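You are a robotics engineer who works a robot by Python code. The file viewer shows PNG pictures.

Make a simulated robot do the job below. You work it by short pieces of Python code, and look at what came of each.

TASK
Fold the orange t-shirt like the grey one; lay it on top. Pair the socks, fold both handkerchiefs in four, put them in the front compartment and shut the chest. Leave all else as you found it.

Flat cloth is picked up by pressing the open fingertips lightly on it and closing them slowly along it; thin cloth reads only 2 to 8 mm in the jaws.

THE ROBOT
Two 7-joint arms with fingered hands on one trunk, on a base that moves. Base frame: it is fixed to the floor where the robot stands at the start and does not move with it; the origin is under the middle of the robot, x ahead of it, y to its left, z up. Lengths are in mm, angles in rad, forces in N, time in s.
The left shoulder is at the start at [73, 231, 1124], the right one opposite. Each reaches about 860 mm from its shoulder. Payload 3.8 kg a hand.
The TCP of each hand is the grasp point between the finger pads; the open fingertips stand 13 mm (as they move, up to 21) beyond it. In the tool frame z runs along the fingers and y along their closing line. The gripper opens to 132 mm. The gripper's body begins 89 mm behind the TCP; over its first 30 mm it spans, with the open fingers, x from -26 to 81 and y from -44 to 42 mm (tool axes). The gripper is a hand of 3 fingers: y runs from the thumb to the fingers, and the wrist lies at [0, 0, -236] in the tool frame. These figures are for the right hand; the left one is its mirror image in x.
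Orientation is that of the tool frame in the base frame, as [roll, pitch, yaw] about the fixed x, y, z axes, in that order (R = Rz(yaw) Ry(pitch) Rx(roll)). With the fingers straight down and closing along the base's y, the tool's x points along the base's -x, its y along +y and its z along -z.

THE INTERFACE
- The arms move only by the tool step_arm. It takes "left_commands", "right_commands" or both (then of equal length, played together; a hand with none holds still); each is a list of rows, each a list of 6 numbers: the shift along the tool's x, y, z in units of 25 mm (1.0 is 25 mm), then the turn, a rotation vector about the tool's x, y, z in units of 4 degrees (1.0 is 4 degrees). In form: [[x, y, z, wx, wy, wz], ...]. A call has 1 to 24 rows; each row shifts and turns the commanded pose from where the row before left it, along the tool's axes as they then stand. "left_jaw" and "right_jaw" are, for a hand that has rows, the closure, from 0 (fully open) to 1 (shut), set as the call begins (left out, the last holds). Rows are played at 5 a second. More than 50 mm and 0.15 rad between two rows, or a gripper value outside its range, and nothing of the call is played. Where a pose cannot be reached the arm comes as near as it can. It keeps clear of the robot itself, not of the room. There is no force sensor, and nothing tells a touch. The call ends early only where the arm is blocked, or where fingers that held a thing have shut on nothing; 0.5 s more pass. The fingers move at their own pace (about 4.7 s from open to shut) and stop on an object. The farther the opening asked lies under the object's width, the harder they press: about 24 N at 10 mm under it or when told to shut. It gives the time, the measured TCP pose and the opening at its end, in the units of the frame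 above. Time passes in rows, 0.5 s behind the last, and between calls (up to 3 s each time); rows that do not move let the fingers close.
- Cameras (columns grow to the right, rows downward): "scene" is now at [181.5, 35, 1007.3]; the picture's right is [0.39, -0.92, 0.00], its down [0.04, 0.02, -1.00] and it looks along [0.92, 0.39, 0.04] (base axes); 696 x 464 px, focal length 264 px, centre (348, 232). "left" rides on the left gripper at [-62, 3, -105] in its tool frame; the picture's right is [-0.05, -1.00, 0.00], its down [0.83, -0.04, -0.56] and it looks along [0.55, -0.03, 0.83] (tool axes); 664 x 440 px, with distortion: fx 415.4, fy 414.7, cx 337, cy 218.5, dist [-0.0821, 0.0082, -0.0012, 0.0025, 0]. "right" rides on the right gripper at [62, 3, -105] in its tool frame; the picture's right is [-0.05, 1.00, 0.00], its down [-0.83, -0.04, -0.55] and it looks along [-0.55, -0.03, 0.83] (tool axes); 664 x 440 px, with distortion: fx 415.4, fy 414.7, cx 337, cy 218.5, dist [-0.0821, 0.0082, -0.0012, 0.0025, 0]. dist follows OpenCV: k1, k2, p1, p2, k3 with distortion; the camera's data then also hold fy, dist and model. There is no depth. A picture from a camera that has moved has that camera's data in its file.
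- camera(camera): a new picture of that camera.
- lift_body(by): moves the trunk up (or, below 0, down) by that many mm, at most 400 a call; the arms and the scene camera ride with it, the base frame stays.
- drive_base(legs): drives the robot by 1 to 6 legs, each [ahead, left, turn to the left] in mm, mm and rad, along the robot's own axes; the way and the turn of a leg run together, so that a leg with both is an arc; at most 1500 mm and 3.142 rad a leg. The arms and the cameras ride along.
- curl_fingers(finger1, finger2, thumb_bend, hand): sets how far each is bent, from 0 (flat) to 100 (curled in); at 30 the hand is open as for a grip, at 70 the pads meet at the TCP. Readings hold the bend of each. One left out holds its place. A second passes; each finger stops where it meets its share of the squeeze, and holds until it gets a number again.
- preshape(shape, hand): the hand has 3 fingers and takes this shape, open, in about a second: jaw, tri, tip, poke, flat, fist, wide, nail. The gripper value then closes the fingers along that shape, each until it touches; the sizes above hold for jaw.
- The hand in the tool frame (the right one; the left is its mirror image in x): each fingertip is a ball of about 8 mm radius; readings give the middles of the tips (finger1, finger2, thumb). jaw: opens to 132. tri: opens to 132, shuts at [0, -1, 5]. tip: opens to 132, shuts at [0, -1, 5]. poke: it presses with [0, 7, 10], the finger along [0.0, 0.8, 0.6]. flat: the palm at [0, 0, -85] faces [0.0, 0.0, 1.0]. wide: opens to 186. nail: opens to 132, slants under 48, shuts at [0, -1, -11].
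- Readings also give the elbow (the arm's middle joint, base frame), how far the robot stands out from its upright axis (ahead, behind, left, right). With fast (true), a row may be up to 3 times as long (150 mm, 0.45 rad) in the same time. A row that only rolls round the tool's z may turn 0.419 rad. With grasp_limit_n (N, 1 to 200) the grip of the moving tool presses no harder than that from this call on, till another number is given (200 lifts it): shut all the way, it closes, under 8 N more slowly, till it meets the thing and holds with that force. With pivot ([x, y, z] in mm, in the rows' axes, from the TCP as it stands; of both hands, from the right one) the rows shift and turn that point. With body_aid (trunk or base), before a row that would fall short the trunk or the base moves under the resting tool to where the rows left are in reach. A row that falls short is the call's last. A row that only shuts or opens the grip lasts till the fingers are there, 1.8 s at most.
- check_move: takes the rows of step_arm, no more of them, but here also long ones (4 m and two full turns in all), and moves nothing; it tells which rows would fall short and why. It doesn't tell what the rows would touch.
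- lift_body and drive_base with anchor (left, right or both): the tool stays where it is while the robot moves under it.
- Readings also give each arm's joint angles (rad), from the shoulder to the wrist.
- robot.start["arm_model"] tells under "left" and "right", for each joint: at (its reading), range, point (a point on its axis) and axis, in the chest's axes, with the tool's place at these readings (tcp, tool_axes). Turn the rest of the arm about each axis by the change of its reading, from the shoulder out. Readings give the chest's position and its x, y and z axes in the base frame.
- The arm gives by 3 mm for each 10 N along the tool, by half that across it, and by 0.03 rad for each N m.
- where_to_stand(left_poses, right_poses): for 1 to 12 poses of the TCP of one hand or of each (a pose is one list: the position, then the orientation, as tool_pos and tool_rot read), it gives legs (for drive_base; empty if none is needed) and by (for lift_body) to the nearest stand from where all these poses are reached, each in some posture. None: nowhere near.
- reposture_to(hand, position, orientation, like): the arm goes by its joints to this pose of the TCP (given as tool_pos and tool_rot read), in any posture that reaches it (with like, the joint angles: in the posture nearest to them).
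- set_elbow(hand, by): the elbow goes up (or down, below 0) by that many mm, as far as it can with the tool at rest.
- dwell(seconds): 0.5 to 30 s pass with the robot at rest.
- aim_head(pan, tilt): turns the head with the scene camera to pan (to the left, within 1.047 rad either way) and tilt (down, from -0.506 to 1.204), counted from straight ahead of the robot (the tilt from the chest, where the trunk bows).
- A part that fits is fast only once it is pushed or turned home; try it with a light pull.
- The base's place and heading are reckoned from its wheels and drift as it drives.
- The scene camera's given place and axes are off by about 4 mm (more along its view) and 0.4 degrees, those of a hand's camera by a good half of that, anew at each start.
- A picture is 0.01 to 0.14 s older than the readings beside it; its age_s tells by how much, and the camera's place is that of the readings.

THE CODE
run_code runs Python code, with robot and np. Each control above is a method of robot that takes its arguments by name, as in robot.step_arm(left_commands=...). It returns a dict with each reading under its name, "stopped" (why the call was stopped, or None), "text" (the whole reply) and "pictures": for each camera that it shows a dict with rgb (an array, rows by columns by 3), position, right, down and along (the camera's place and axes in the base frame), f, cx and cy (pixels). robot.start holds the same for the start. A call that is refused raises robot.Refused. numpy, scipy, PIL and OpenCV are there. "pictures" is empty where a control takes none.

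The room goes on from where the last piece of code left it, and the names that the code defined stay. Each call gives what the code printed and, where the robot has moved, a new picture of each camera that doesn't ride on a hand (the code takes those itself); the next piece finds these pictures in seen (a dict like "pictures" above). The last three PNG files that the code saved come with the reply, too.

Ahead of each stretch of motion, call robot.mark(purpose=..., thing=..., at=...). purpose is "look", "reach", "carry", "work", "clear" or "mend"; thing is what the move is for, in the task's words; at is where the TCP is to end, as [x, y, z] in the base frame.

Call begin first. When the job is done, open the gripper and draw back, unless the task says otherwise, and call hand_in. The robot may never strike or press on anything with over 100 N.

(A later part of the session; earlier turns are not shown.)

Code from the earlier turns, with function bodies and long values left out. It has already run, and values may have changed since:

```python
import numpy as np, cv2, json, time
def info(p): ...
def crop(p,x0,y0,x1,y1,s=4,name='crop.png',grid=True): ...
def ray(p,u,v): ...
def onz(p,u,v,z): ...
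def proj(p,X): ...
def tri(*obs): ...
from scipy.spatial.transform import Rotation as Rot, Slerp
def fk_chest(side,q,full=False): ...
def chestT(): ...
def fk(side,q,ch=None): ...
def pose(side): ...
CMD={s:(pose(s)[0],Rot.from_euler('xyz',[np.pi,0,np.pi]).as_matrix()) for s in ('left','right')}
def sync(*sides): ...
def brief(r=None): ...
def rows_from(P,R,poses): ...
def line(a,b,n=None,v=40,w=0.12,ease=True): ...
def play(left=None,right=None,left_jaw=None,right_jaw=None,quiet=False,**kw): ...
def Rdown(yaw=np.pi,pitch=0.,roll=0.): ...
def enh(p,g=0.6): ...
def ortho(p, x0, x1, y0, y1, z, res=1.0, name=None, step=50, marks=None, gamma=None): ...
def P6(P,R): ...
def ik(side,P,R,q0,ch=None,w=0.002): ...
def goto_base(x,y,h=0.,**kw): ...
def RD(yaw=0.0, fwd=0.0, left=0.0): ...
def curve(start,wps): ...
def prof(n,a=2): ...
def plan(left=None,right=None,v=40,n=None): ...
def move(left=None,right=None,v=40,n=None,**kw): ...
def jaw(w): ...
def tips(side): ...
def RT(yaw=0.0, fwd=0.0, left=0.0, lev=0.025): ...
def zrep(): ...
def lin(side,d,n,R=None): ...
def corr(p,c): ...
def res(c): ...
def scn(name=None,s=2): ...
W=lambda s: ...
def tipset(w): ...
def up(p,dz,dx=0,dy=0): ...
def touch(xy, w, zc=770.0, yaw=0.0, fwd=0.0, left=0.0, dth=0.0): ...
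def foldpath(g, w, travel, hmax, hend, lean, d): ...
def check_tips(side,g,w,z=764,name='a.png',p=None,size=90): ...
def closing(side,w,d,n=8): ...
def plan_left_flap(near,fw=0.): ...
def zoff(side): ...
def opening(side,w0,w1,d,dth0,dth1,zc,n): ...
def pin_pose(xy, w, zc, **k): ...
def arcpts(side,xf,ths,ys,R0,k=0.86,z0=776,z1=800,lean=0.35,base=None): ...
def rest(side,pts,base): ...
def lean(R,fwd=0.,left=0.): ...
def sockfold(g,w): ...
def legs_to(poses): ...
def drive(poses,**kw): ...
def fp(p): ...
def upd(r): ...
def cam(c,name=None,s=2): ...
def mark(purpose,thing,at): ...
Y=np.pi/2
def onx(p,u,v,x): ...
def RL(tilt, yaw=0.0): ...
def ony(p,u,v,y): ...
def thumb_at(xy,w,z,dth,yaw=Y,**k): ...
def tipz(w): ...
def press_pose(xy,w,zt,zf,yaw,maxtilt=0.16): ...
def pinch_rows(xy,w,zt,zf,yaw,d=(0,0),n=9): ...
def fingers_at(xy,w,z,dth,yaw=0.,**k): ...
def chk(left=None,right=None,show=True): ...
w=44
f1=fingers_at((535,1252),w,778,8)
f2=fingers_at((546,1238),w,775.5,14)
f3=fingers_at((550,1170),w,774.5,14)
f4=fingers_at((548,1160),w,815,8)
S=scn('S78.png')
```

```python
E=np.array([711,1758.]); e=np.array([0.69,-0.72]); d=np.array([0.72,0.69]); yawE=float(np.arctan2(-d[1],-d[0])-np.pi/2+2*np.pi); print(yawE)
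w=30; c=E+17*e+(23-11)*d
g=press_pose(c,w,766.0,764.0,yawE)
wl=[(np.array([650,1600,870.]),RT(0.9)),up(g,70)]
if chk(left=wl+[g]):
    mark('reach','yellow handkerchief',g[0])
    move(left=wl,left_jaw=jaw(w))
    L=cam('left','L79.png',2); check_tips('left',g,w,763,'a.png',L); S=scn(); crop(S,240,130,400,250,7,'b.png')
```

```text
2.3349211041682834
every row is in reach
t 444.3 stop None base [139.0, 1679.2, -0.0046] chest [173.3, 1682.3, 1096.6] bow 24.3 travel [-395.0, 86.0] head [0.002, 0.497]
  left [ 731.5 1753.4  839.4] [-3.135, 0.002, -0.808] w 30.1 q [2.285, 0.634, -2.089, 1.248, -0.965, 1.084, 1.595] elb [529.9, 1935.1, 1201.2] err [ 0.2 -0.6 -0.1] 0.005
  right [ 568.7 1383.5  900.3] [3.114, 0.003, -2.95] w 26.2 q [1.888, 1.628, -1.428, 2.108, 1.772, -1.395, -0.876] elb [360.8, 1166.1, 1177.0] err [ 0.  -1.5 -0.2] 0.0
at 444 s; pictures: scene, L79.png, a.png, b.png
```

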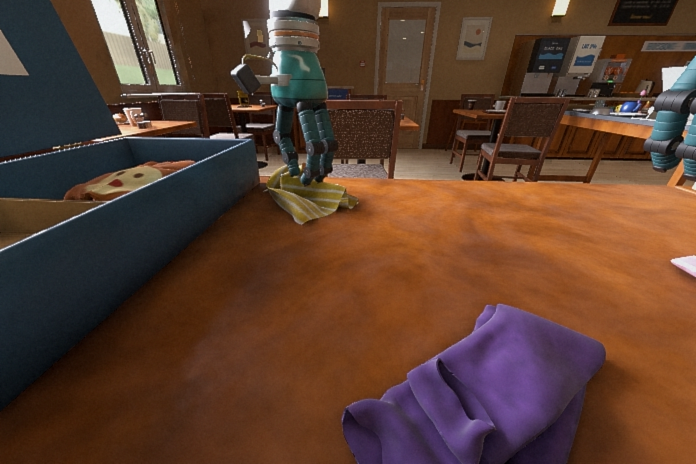

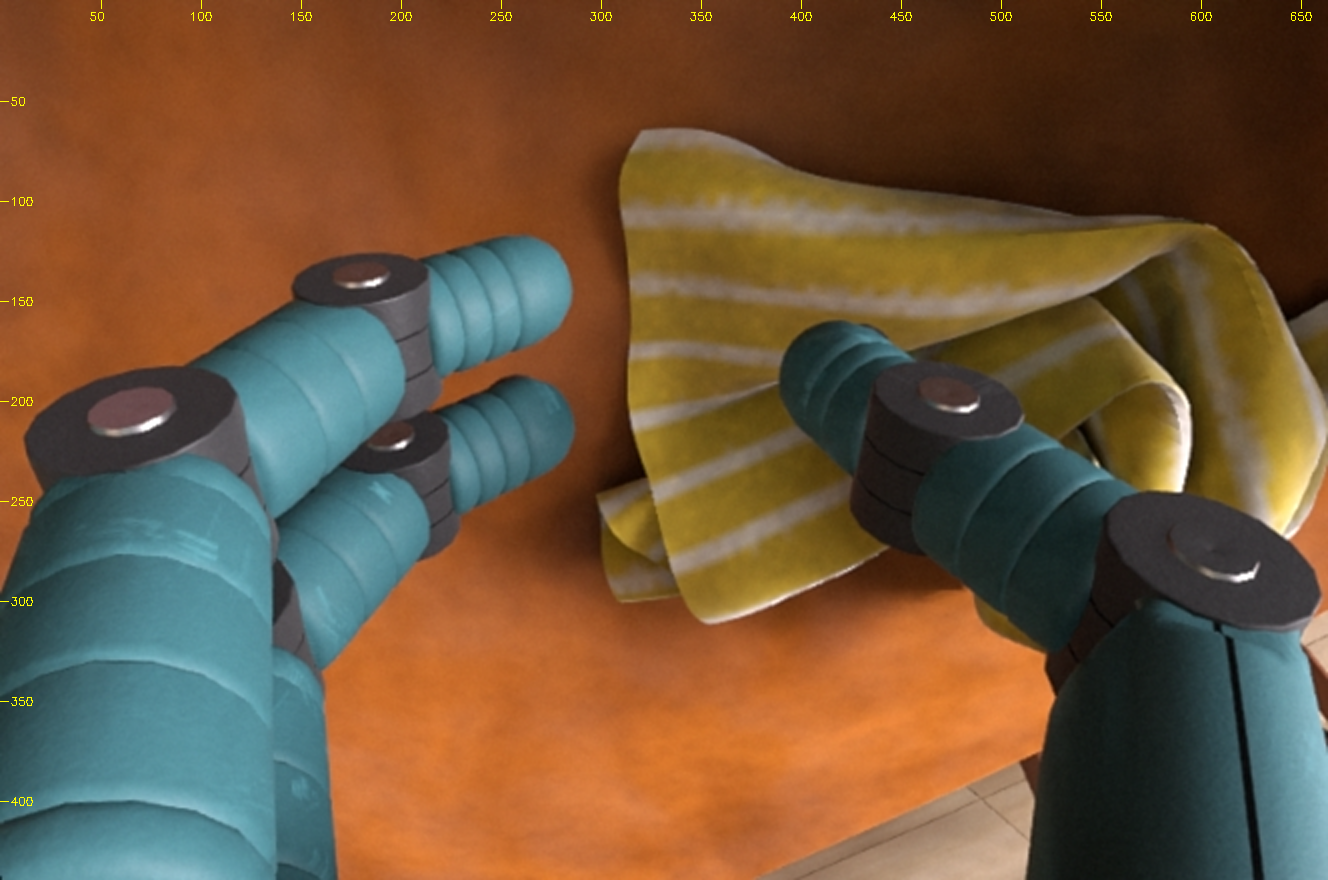

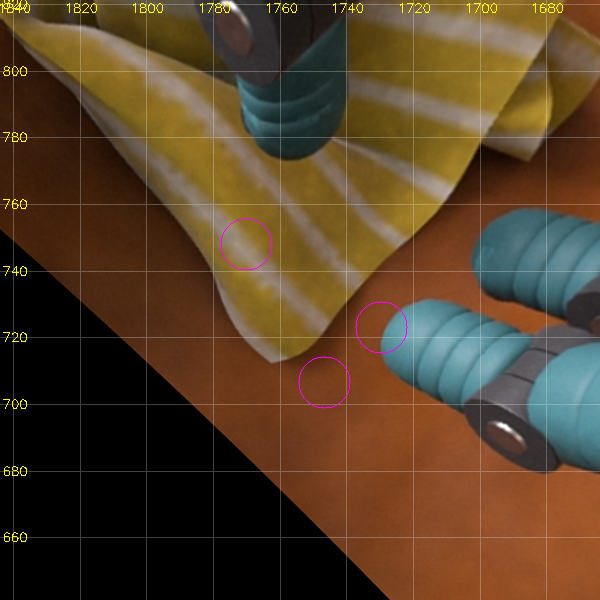

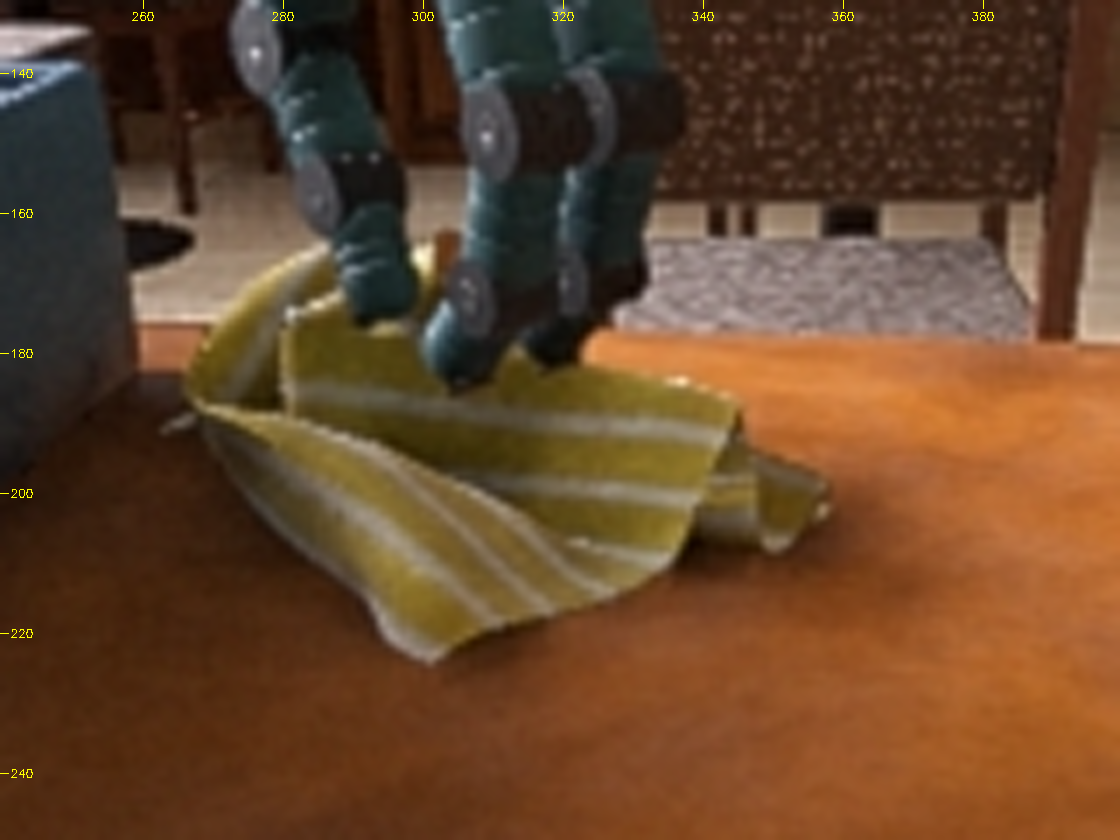

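```python
c=c+np.array([1,3.5])
g=press_pose(c,w,767.0,765.0,yawE)
move(left=[g],v=16,quiet=True); z0=zoff('left'); print(z0)
if z0<0.8:
    g=up(g,-3); play(left=[g],quiet=True); z0=zoff('left')-3; print(z0)
zf=765.0+z0-2.0
pr=pinch_rows(c,w,zf+2,zf,yawE,d=d*0.5,n=9)
play(left=pr,left_jaw=1.0,quiet=True); print(zoff('left'))
mark('work','yellow handkerchief',[715,1745,850])
move(left=[(np.array([715,1745,850.]),RT(yawE-0.1))],v=22)
L=cam('left','L80.png',2); S=scn(); crop(S,240,110,400,250,7,'b.png')
```

```text
1.050268782797957
3.6278871551922975
t 449.7 stop None base [139.0, 1679.2, -0.0046] chest [173.4, 1682.4, 1095.8] bow 24.4 travel [-395.0, 86.0] head [0.002, 0.497]
  left [ 714.5 1744.   850.7] [3.117, 0.002, -0.903] w 0.0 q [2.318, 0.654, -2.077, 1.309, -0.942, 1.087, 1.527] elb [525.9, 1938.9, 1210.9] err [-0.5 -1.   0.7] 0.005
  right [ 568.7 1383.5  900.3] [3.114, 0.003, -2.95] w 26.2 q [1.89, 1.63, -1.424, 2.108, 1.773, -1.396, -0.876] elb [360.8, 1166.1, 1177.0] err [ 0.  -1.5 -0.2] 0.0
at 450 s; pictures: scene, L80.png, b.png
```

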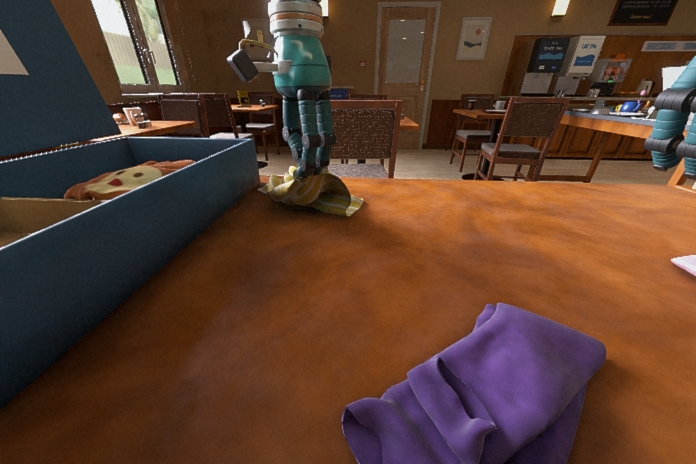

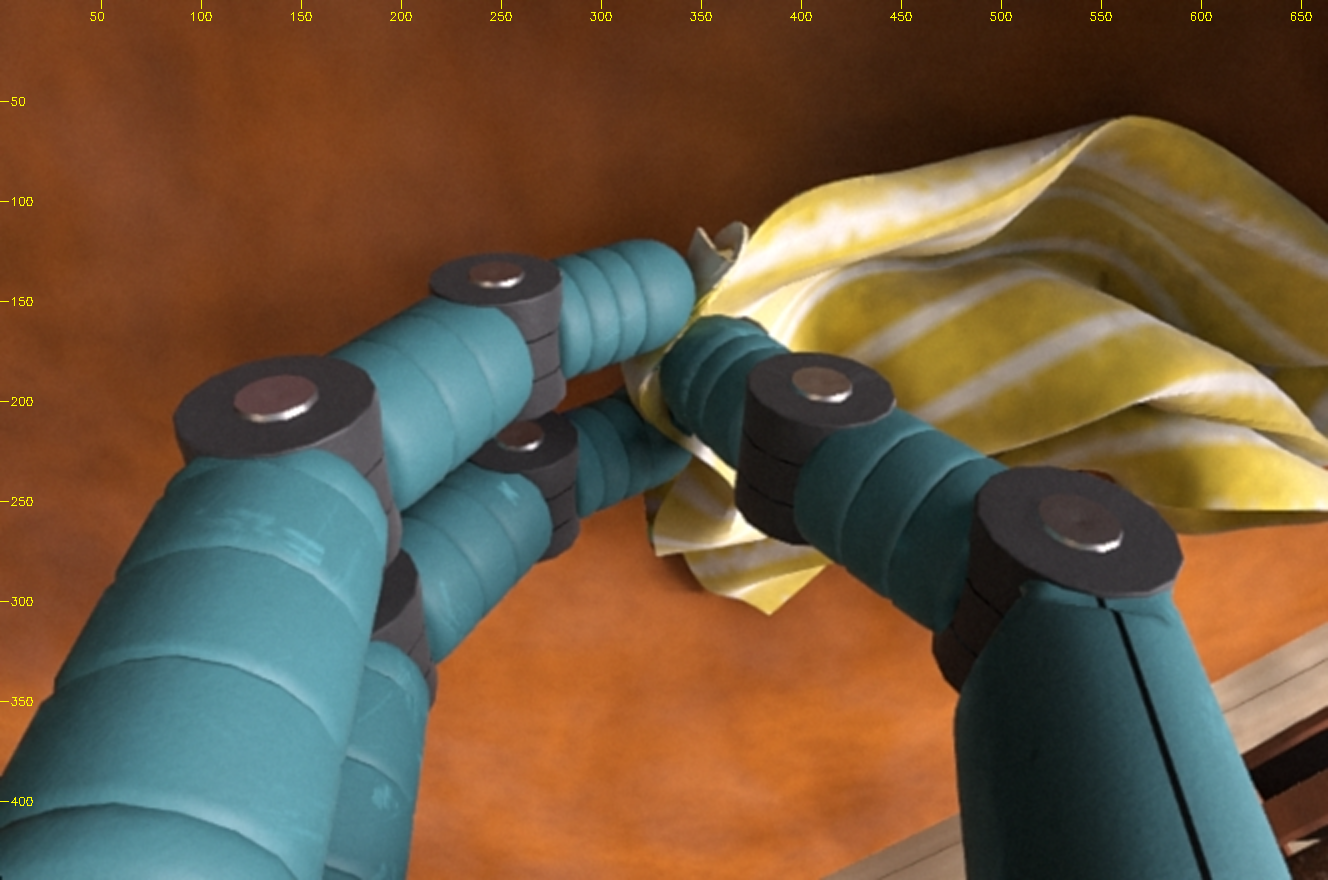

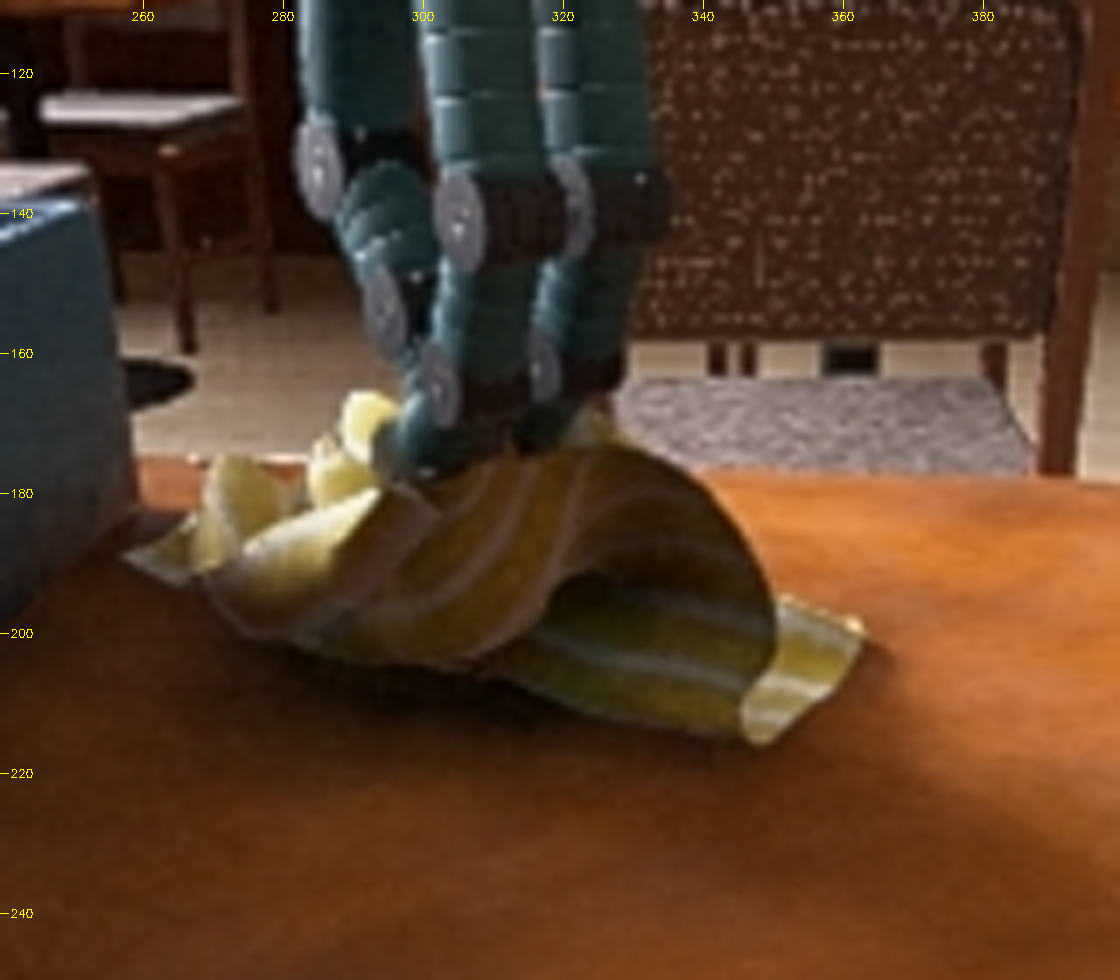

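```python
def RR(tilt,yaw=0.): return Rot.from_euler('z',yaw).as_matrix()@RT(Y,0,tilt)
wl=[(np.array([700,1745,970.]),RT(2.0,0.05)),(np.array([665,1740,1090.]),RT(1.75,0.15,-0.1)),(np.array([640,1735,1165.]),RT(Y,0.2,-0.2))]
wr=[(np.array([620,1450,930.]),RT(0.9,0,0.5)),(np.array([675,1555,950.]),RR(1.15))]
if chk(left=wl,right=wr):
    mark('work','yellow handkerchief',wl[-1][0])
    move(left=wl,right=wr,v=30,right_jaw=jaw(42))
    upd(robot.aim_head(pan=0.0,tilt=0.1))
    S=scn('S81.png'); L=cam('left','L81.png',1); R=cam('right','R81.png',2)
```

```text
every row is in reach
t 454.7 stop None base [139.0, 1679.2, -0.0046] chest [173.5, 1682.4, 1096.4] bow 24.4 travel [-395.0, 86.0] head [0.002, 0.497]
  left [ 640.2 1734.  1164.8] [-2.967, -0.196, -1.589] w 0.0 q [2.676, 1.009, -1.627, 1.517, -0.951, 1.489, 1.07] elb [439.9, 2022.9, 1323.9] err [ 0.2 -1.  -0.2] 0.004
  right [ 674.9 1553.7  949.4] [3.11, 1.15, -1.578] w 41.9 q [1.285, 1.232, -0.782, 1.574, 2.473, -1.079, -2.841] elb [417.0, 1196.0, 1039.8] err [-0.1 -1.3 -0.6] 0.003
at 457 s; pictures: scene, S81.png, L81.png, R81.png
```

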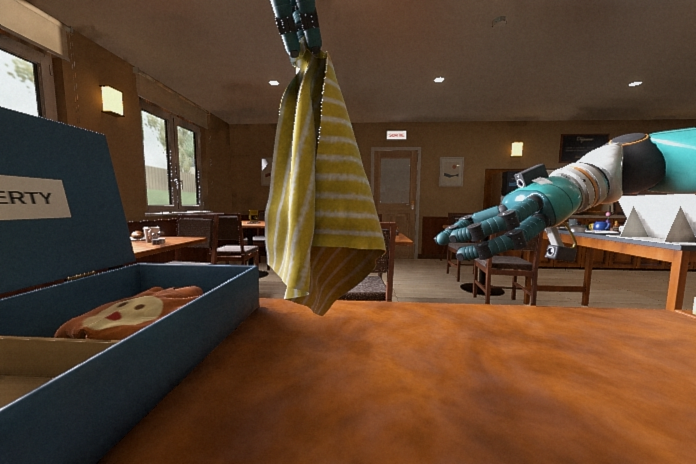

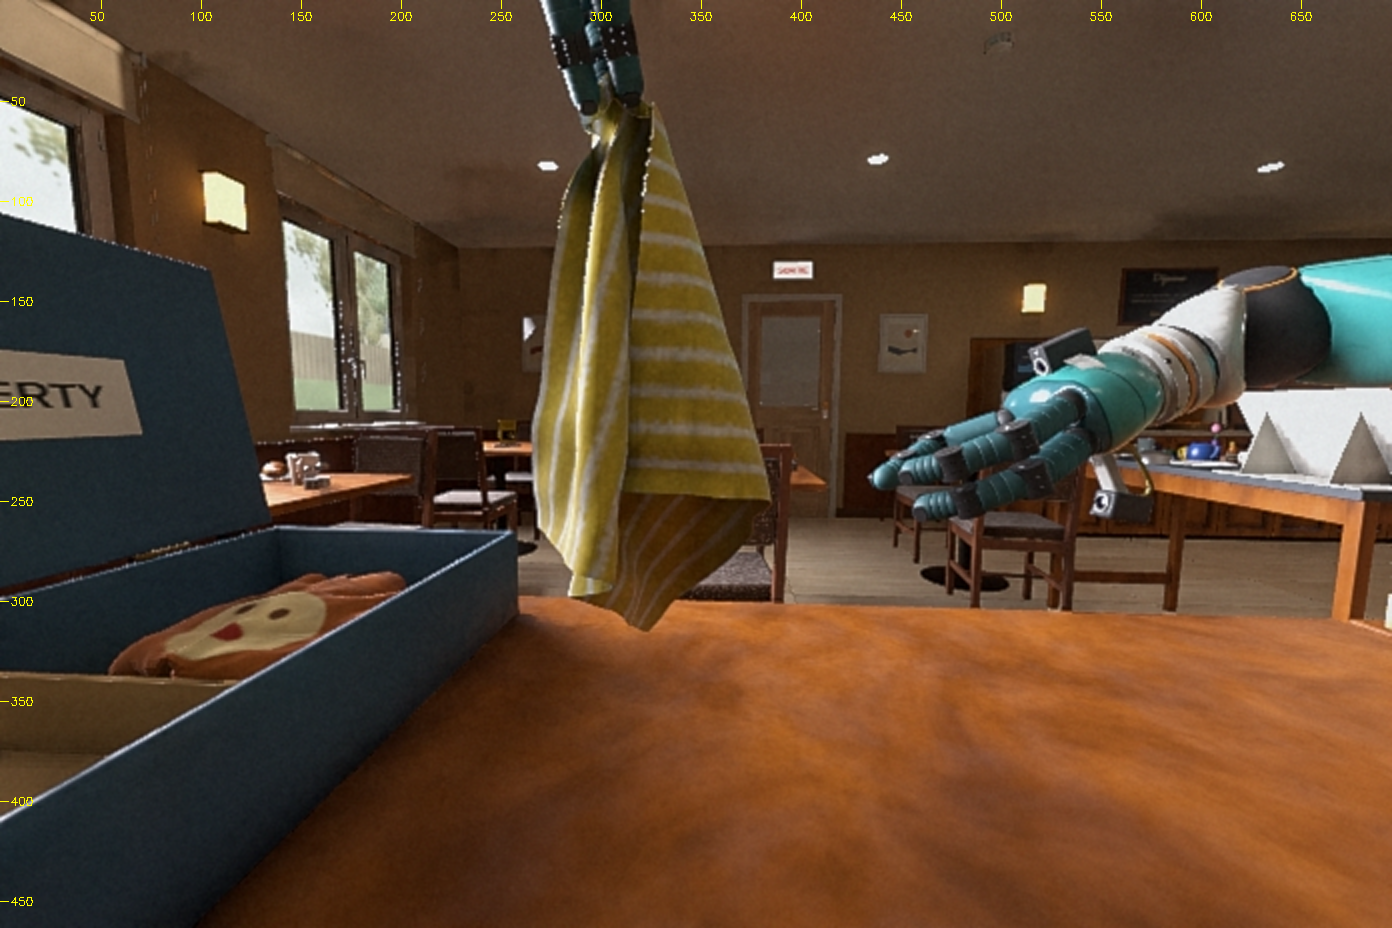

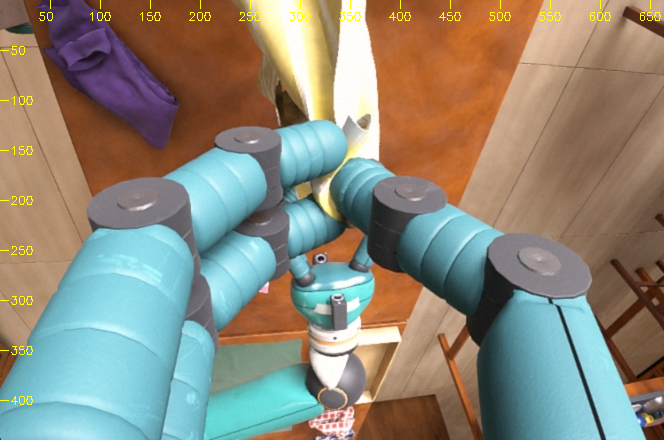

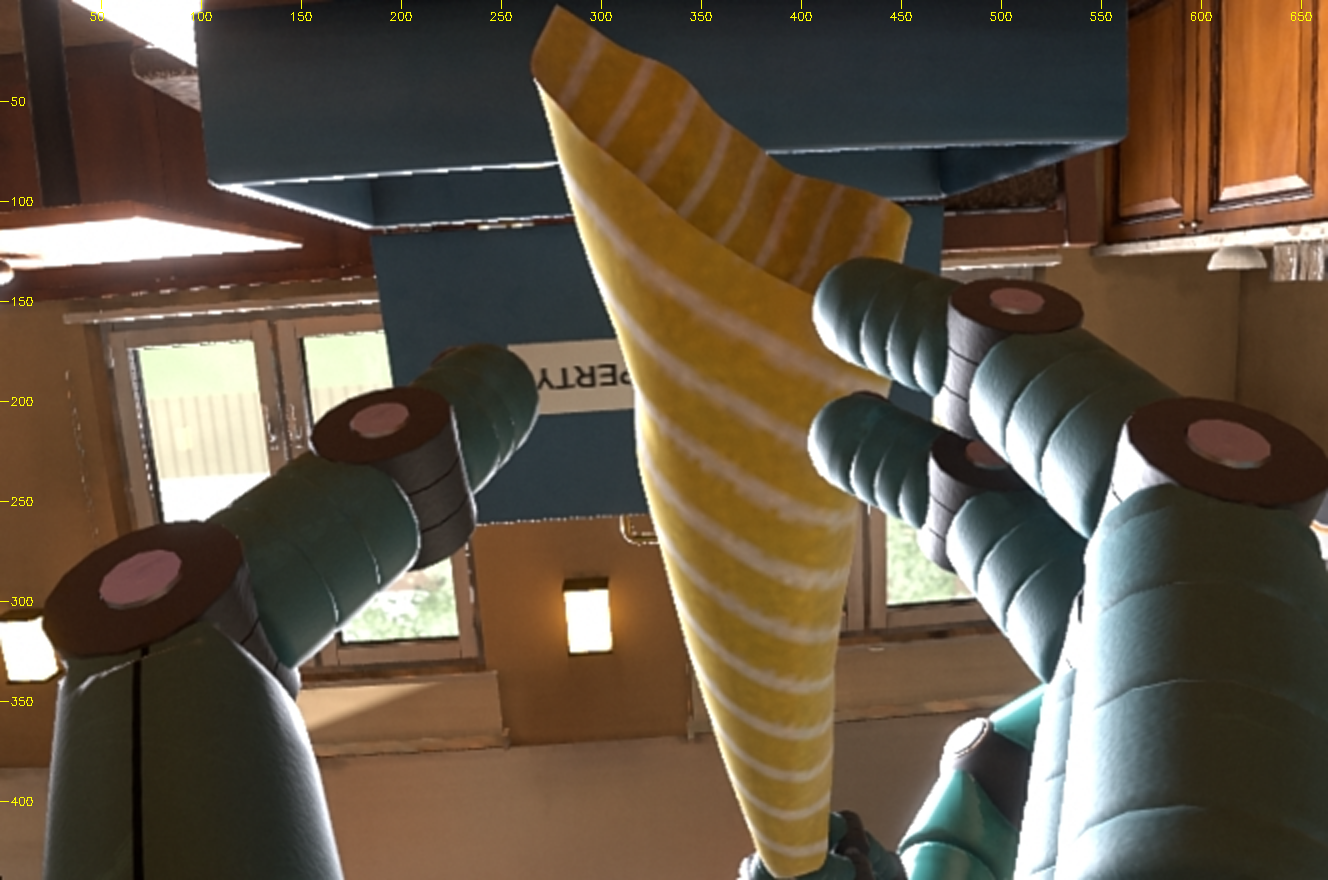

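```python
print(tri((S,384,250),(R,430,160)), tri((S,323,315),(R,278,3)), tri((S,285,297),(R,455,106)), onx(S,312,245,600))
for rot in (1.5,1.75,1.95):
    wl=[(np.array([660,1725,1165.]),RT(Y+rot/2,0.2,-0.1)),(np.array([680,1715,1165.]),RT(Y+rot,0.15,-0.1))]
    print(rot,chk(left=wl,show=False))
for t in (1.0,1.3):
  for yw in (-0.6,-0.95,-1.2):
    Rr=RR(t,yw); tg=np.array([685,1675,965.])
    print(t,yw,chk(right=[(tg-Rr[:,2]*90,Rr),(tg,Rr)],show=False))
```

```text
(array([ 627.48, 1644.28,  945.12]), [0.1, 0.1]) (array([ 707.07, 1718.98,  837.65]), [1.3, 1.3]) (array([ 585.39, 1742.68,  908.44]), [2.4, 2.4]) [ 600.   1718.85  953.86]
1.5 True
1.75 True
1.95 True
1.0 -0.6 True
1.0 -0.95 True
1.0 -1.2 True
1.3 -0.6 True
right hand would fall short: row 1 (row 1: joint 4 at its end (1 is at the shoulder); short by 9.0 mm and 0.087 rad; another posture of the arm reaches the last pose; with body_aid the robot looks for a place from which the rows are in reach)
1.3 -0.95 False
right hand would fall short: row 1 (row 1: joint 4 at its end (1 is at the shoulder); short by 31.0 mm and 0.314 rad; another posture of the arm reaches the last pose; with body_aid the robot looks for a place from which the rows are in reach)
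1.3 -1.2 False
at 459 s; pictures: scene
```

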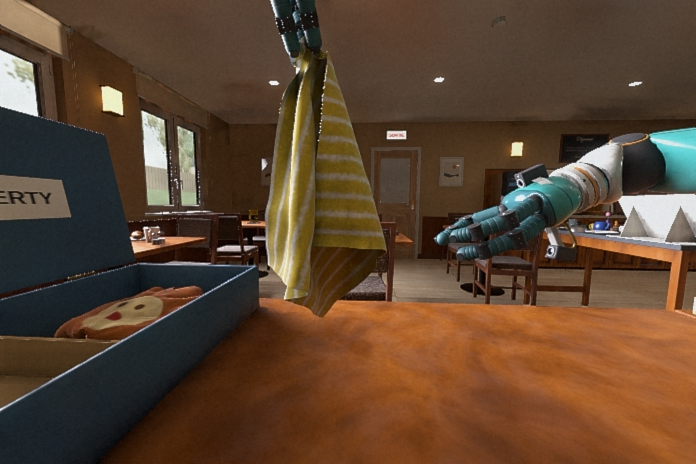

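```python
rot=1.95
wl=[(np.array([655,1730,1165.]),RT(Y+rot/2,0.2,-0.1)),(np.array([675,1725,1165.]),RT(Y+rot,0.15,-0.1))]
Rr=RR(1.2,-0.55); tg=np.array([705,1695,968.])
wr=[(tg-Rr[:,2]*125,Rr)]
if chk(left=wl,right=wr):
    mark('reach','yellow handkerchief',tg)
    move(left=wl,right=wr,n=22)
    S=scn('S82.png'); R=cam('right','R82.png',2)
```

```text
every row is in reach
t 463.5 stop None base [139.0, 1679.2, -0.0046] chest [173.1, 1682.5, 1097.0] bow 24.3 travel [-395.0, 86.0] head [0.002, 0.099]
  left [ 674.9 1723.2 1164.8] [2.969, -0.101, 0.386] w 0.0 q [2.735, 0.852, -1.799, 1.292, -0.876, 1.506, 2.876] elb [446.0, 1974.0, 1338.0] err [-0.1 -1.8 -0.2] 0.002
  right [ 647.  1592.7 1013.7] [3.119, 1.199, -2.116] w 41.9 q [1.326, 1.525, -0.85, 2.236, 1.592, -0.337, -1.55] elb [365.2, 1157.0, 1109.0] err [ 0.2 -1.4  0.4] 0.003
at 464 s; pictures: scene, S82.png, R82.png
```

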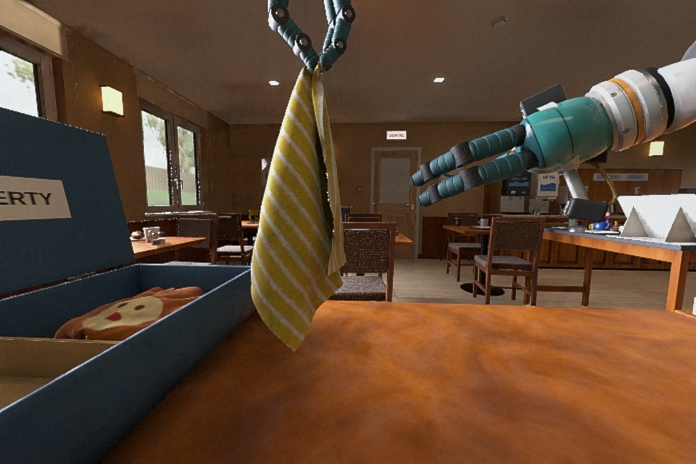

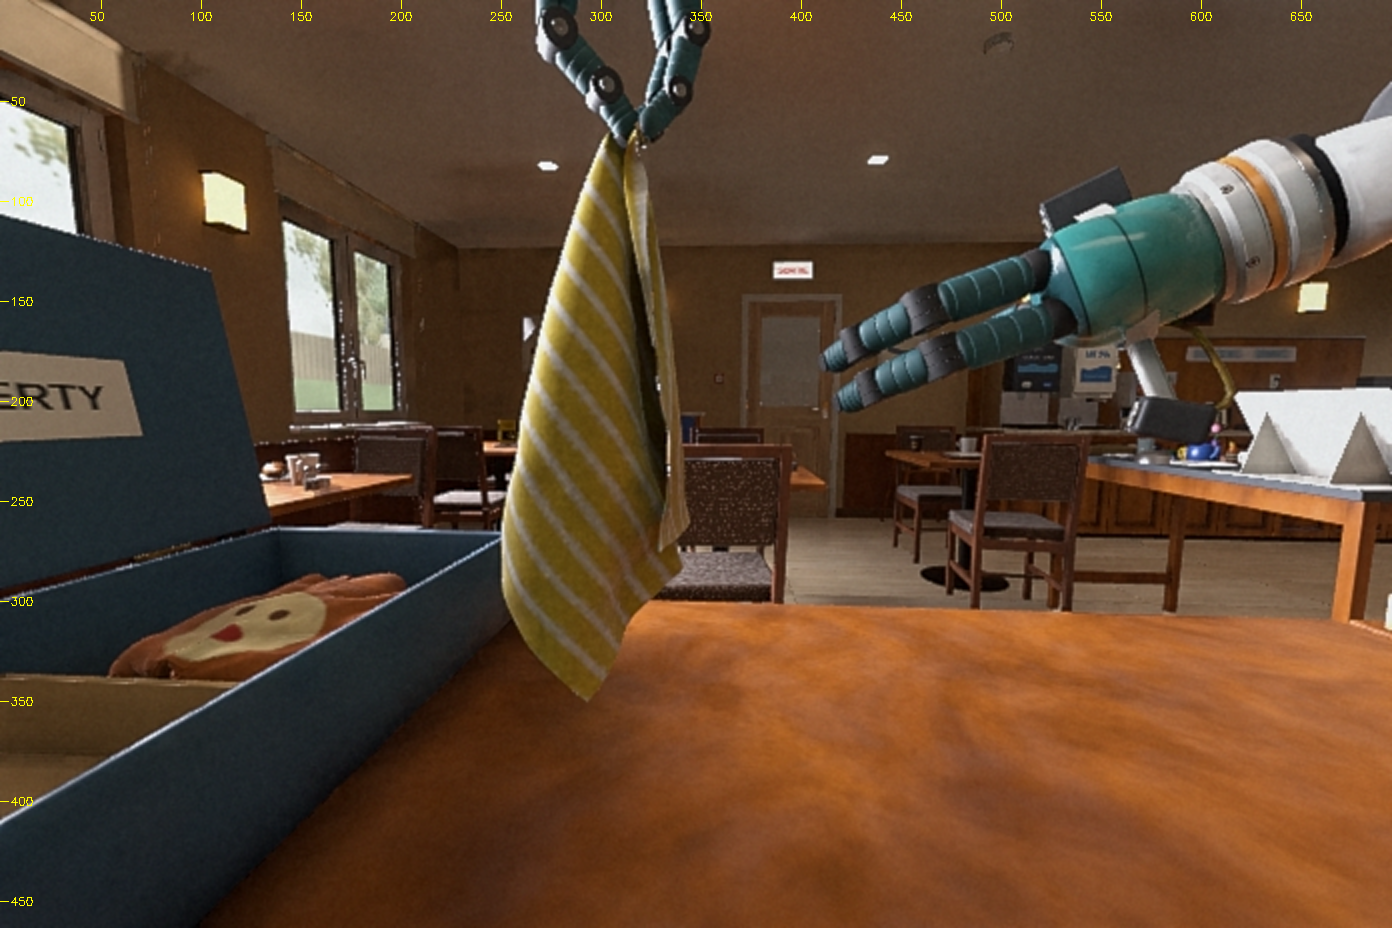

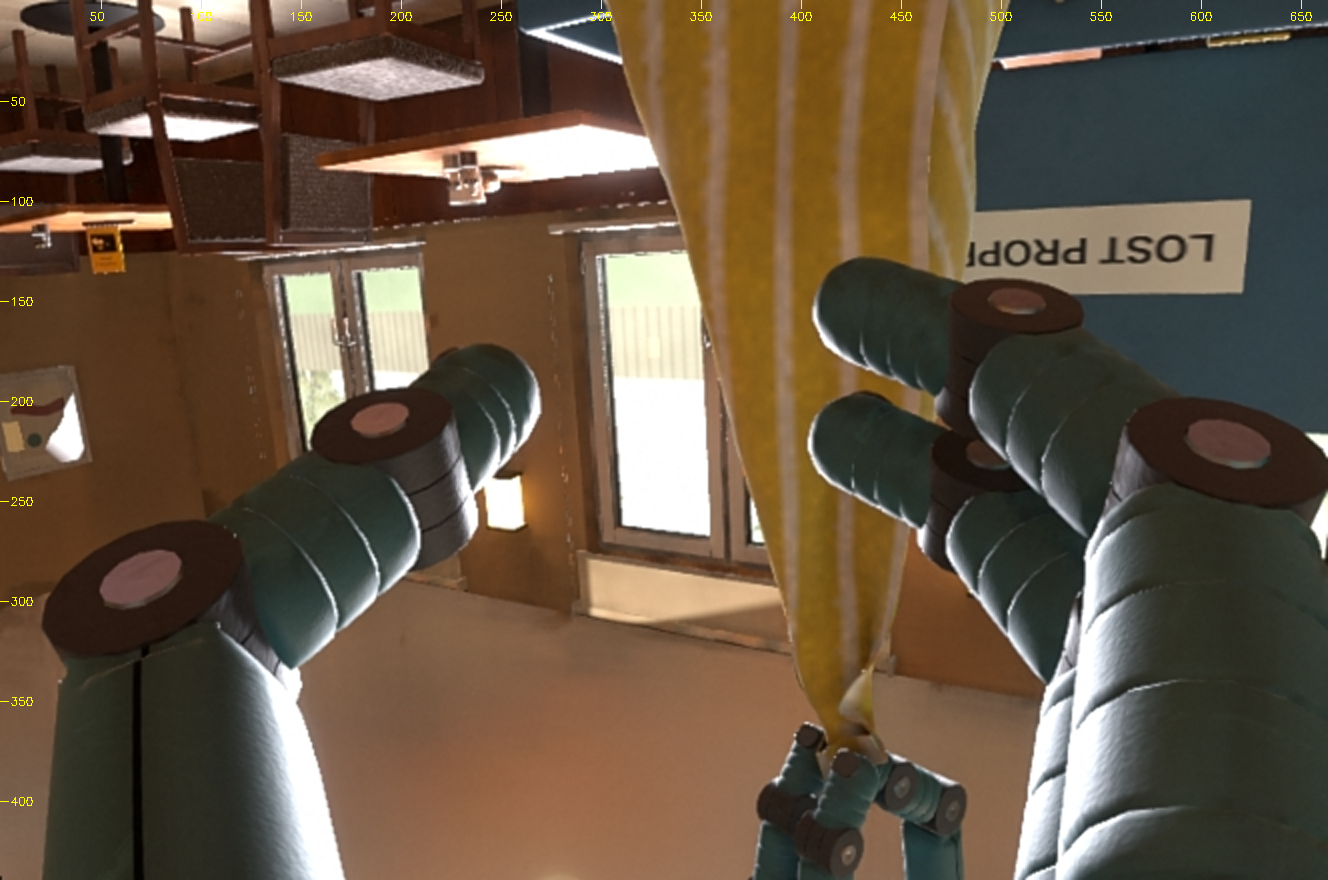

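```python
Rr=RR(1.3,0.08)
wr=[(np.array([712,1610,985.]),Rr)]
if chk(right=wr+[(np.array([705,1710,965.]),Rr)]):
    mark('reach','yellow handkerchief',[705,1705,968])
    move(right=wr,v=25)
    R82=R; S=scn('S83.png'); R=cam('right','R83.png',2)
```

```text
every row is in reach
t 466.7 stop None base [139.0, 1679.2, -0.0046] chest [173.7, 1682.3, 1095.5] bow 24.5 travel [-395.0, 86.0] head [0.002, 0.099]
  left [ 674.8 1723.2 1164.8] [2.969, -0.101, 0.384] w 0.0 q [2.756, 0.85, -1.827, 1.288, -0.855, 1.499, 2.864] elb [442.9, 1972.3, 1340.0] err [-0.2 -1.8 -0.2] 0.003
  right [ 712.5 1608.3  985.2] [3.121, 1.297, -1.482] w 41.9 q [1.316, 0.89, -0.515, 1.314, 2.29, -1.3, -2.772] elb [467.0, 1271.0, 985.0] err [ 0.5 -1.7  0.2] 0.006
at 467 s; pictures: scene, S83.png, R83.png
```

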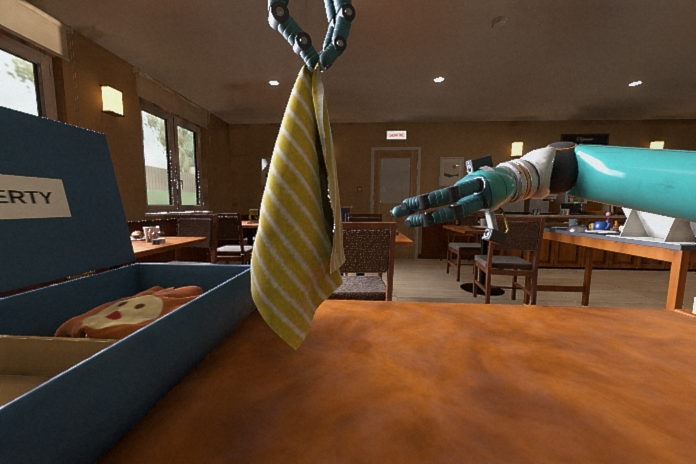

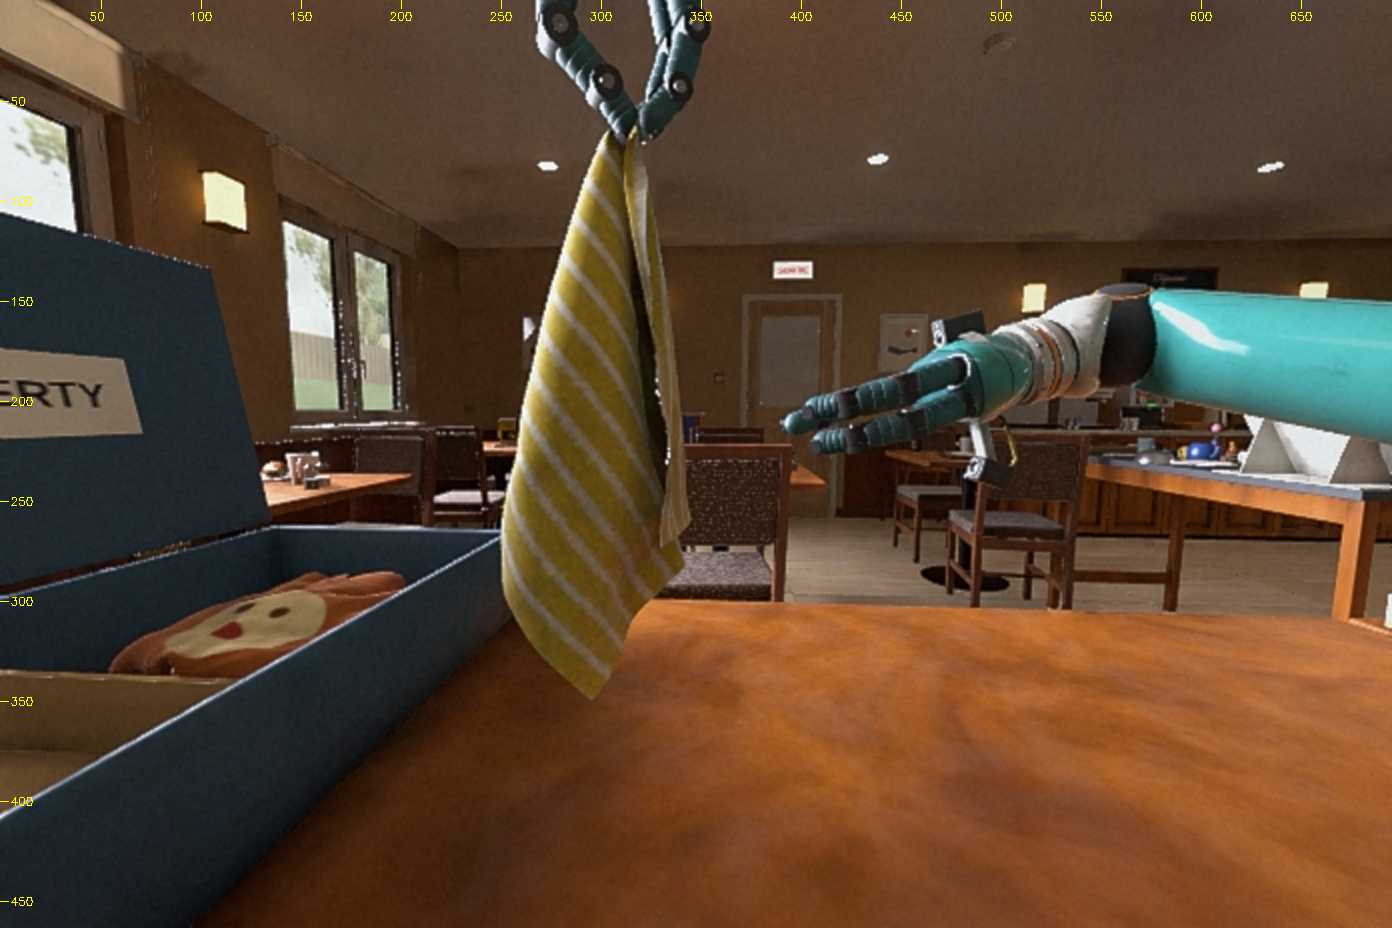

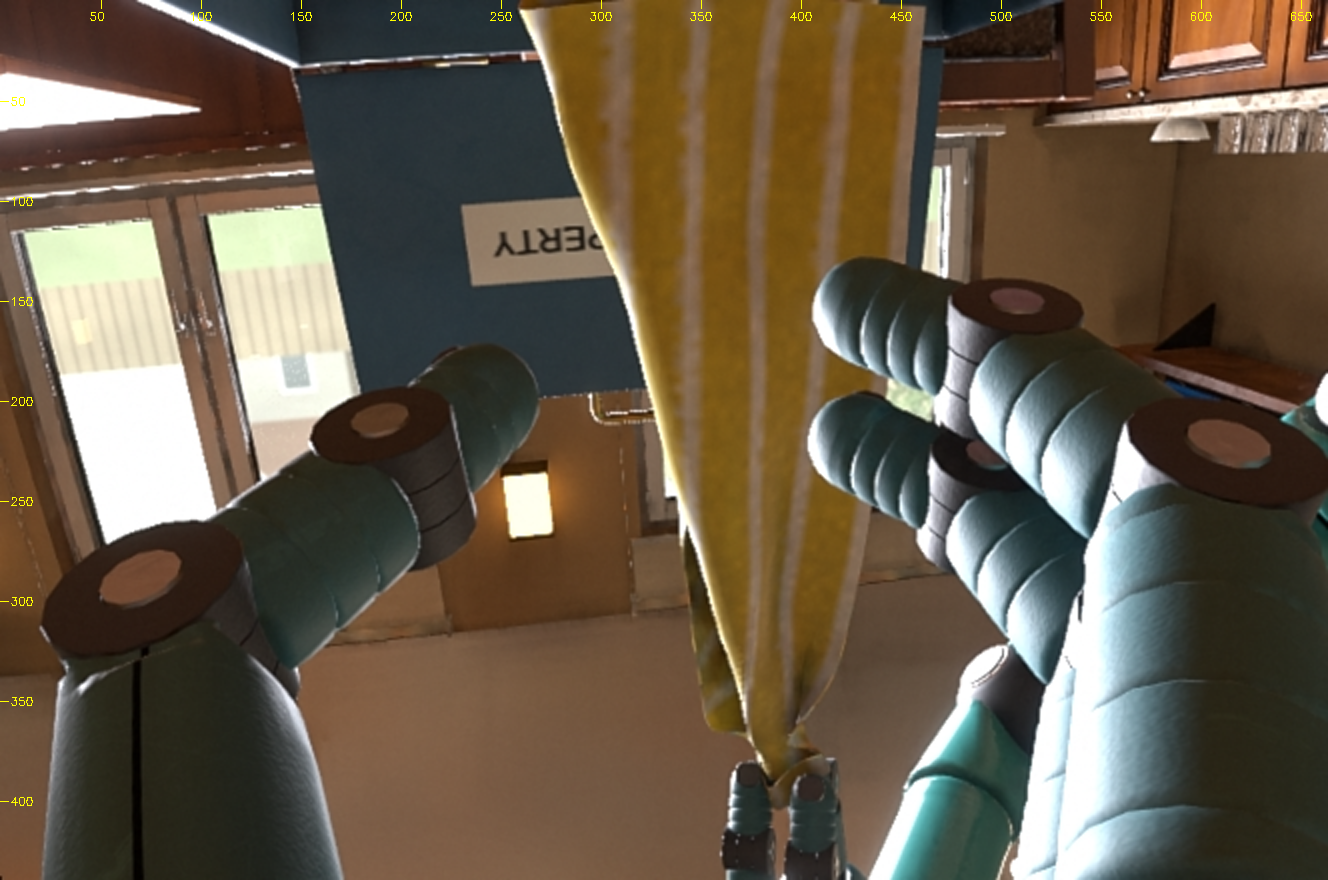

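```python
L=cam('left','L83.png',2)
print('G',tri((S,330,273),(R,462,3)),'fold',tri((S,344,262),(R,262,3)))
print(tri((R82,465,50),(R,458,40)))
S2=dict(S); S2['rgb']=enh(S,0.7); crop(S2,240,50,380,360,4,'a.png')
```

```text
G (array([ 637.8 , 1704.23,  916.8 ]), [1.9, 1.9]) fold (array([ 733.14, 1690.75,  912.41]), [5.2, 5.2])
(array([ 639.18, 1711.9 ,  947.1 ]), [12.0, 12.0])
at 467 s; pictures: L83.png, a.png
```

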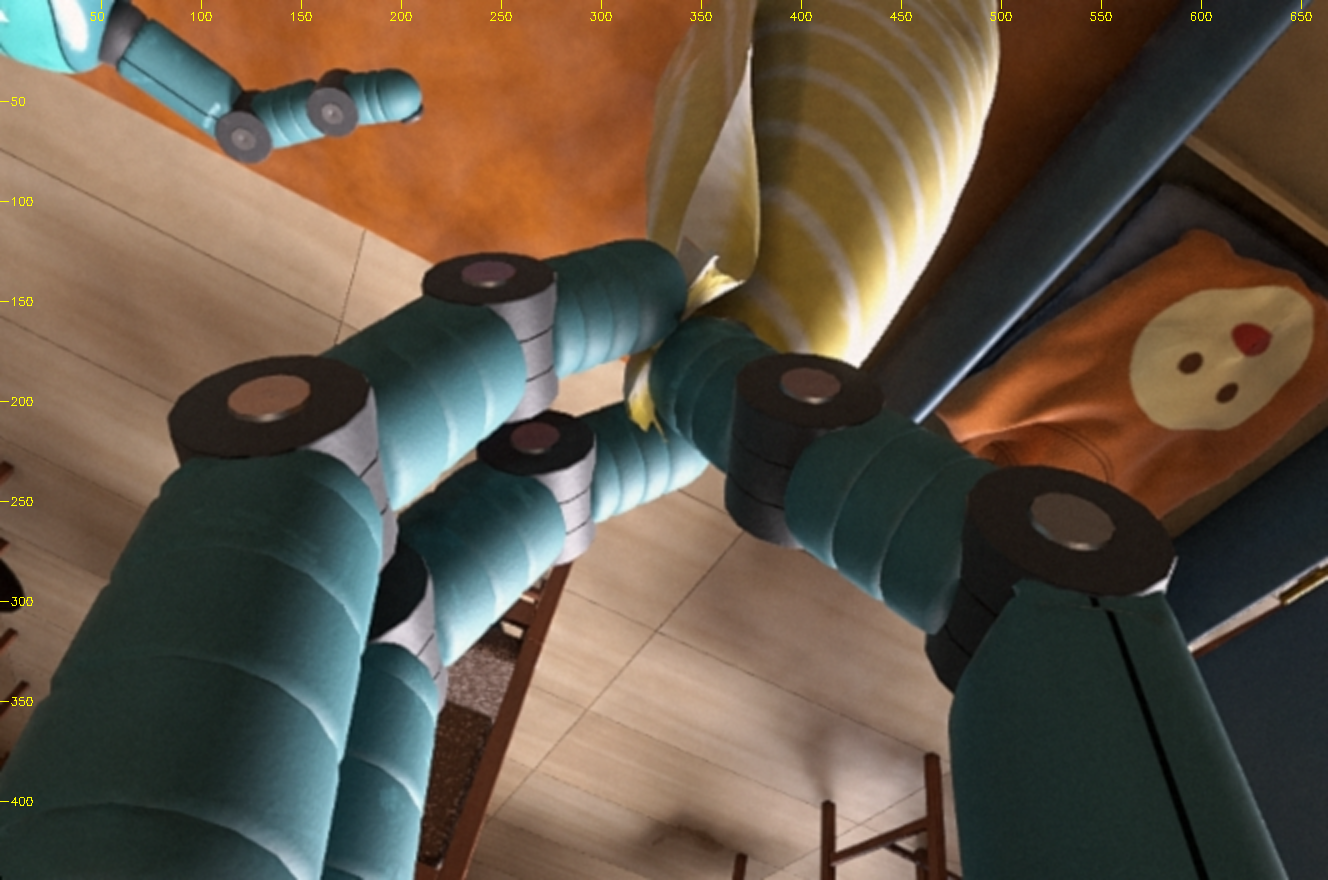

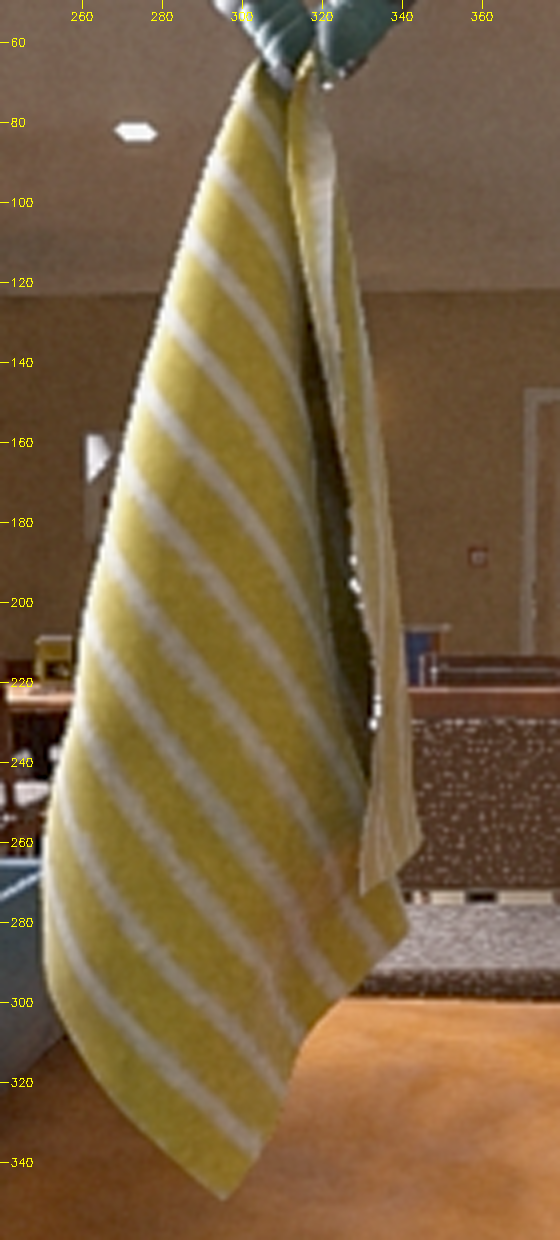

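```python
rot=1.25
Rl=Rot.from_euler('z',rot).as_matrix()@RT(Y,0.2,-0.3)
wl=[(np.array([690,1735,1165.]),Rl)]
if chk(left=wl):
    mark('work','yellow handkerchief',wl[0][0])
    move(left=wl,n=12)
    S=scn('S84.png'); R=cam('right','R84.png',2)
```

```text
every row is in reach
t 469.4 stop None base [139.0, 1679.2, -0.0046] chest [173.9, 1682.3, 1094.5] bow 24.6 travel [-395.0, 86.0] head [0.002, 0.099]
  left [ 689.2 1733.3 1164.7] [-2.958, -0.296, -0.35] w 0.0 q [2.749, 0.815, -1.752, 1.368, -1.14, 1.557, 2.288] elb [446.0, 1961.0, 1338.9] err [-0.8 -1.7 -0.3] 0.004
  right [ 712.2 1608.6  985. ] [3.121, 1.297, -1.484] w 41.9 q [1.318, 0.892, -0.513, 1.318, 2.29, -1.297, -2.77] elb [467.0, 1270.1, 984.8] err [ 0.2 -1.4  0. ] 0.004
at 470 s; pictures: scene, S84.png, R84.png
```

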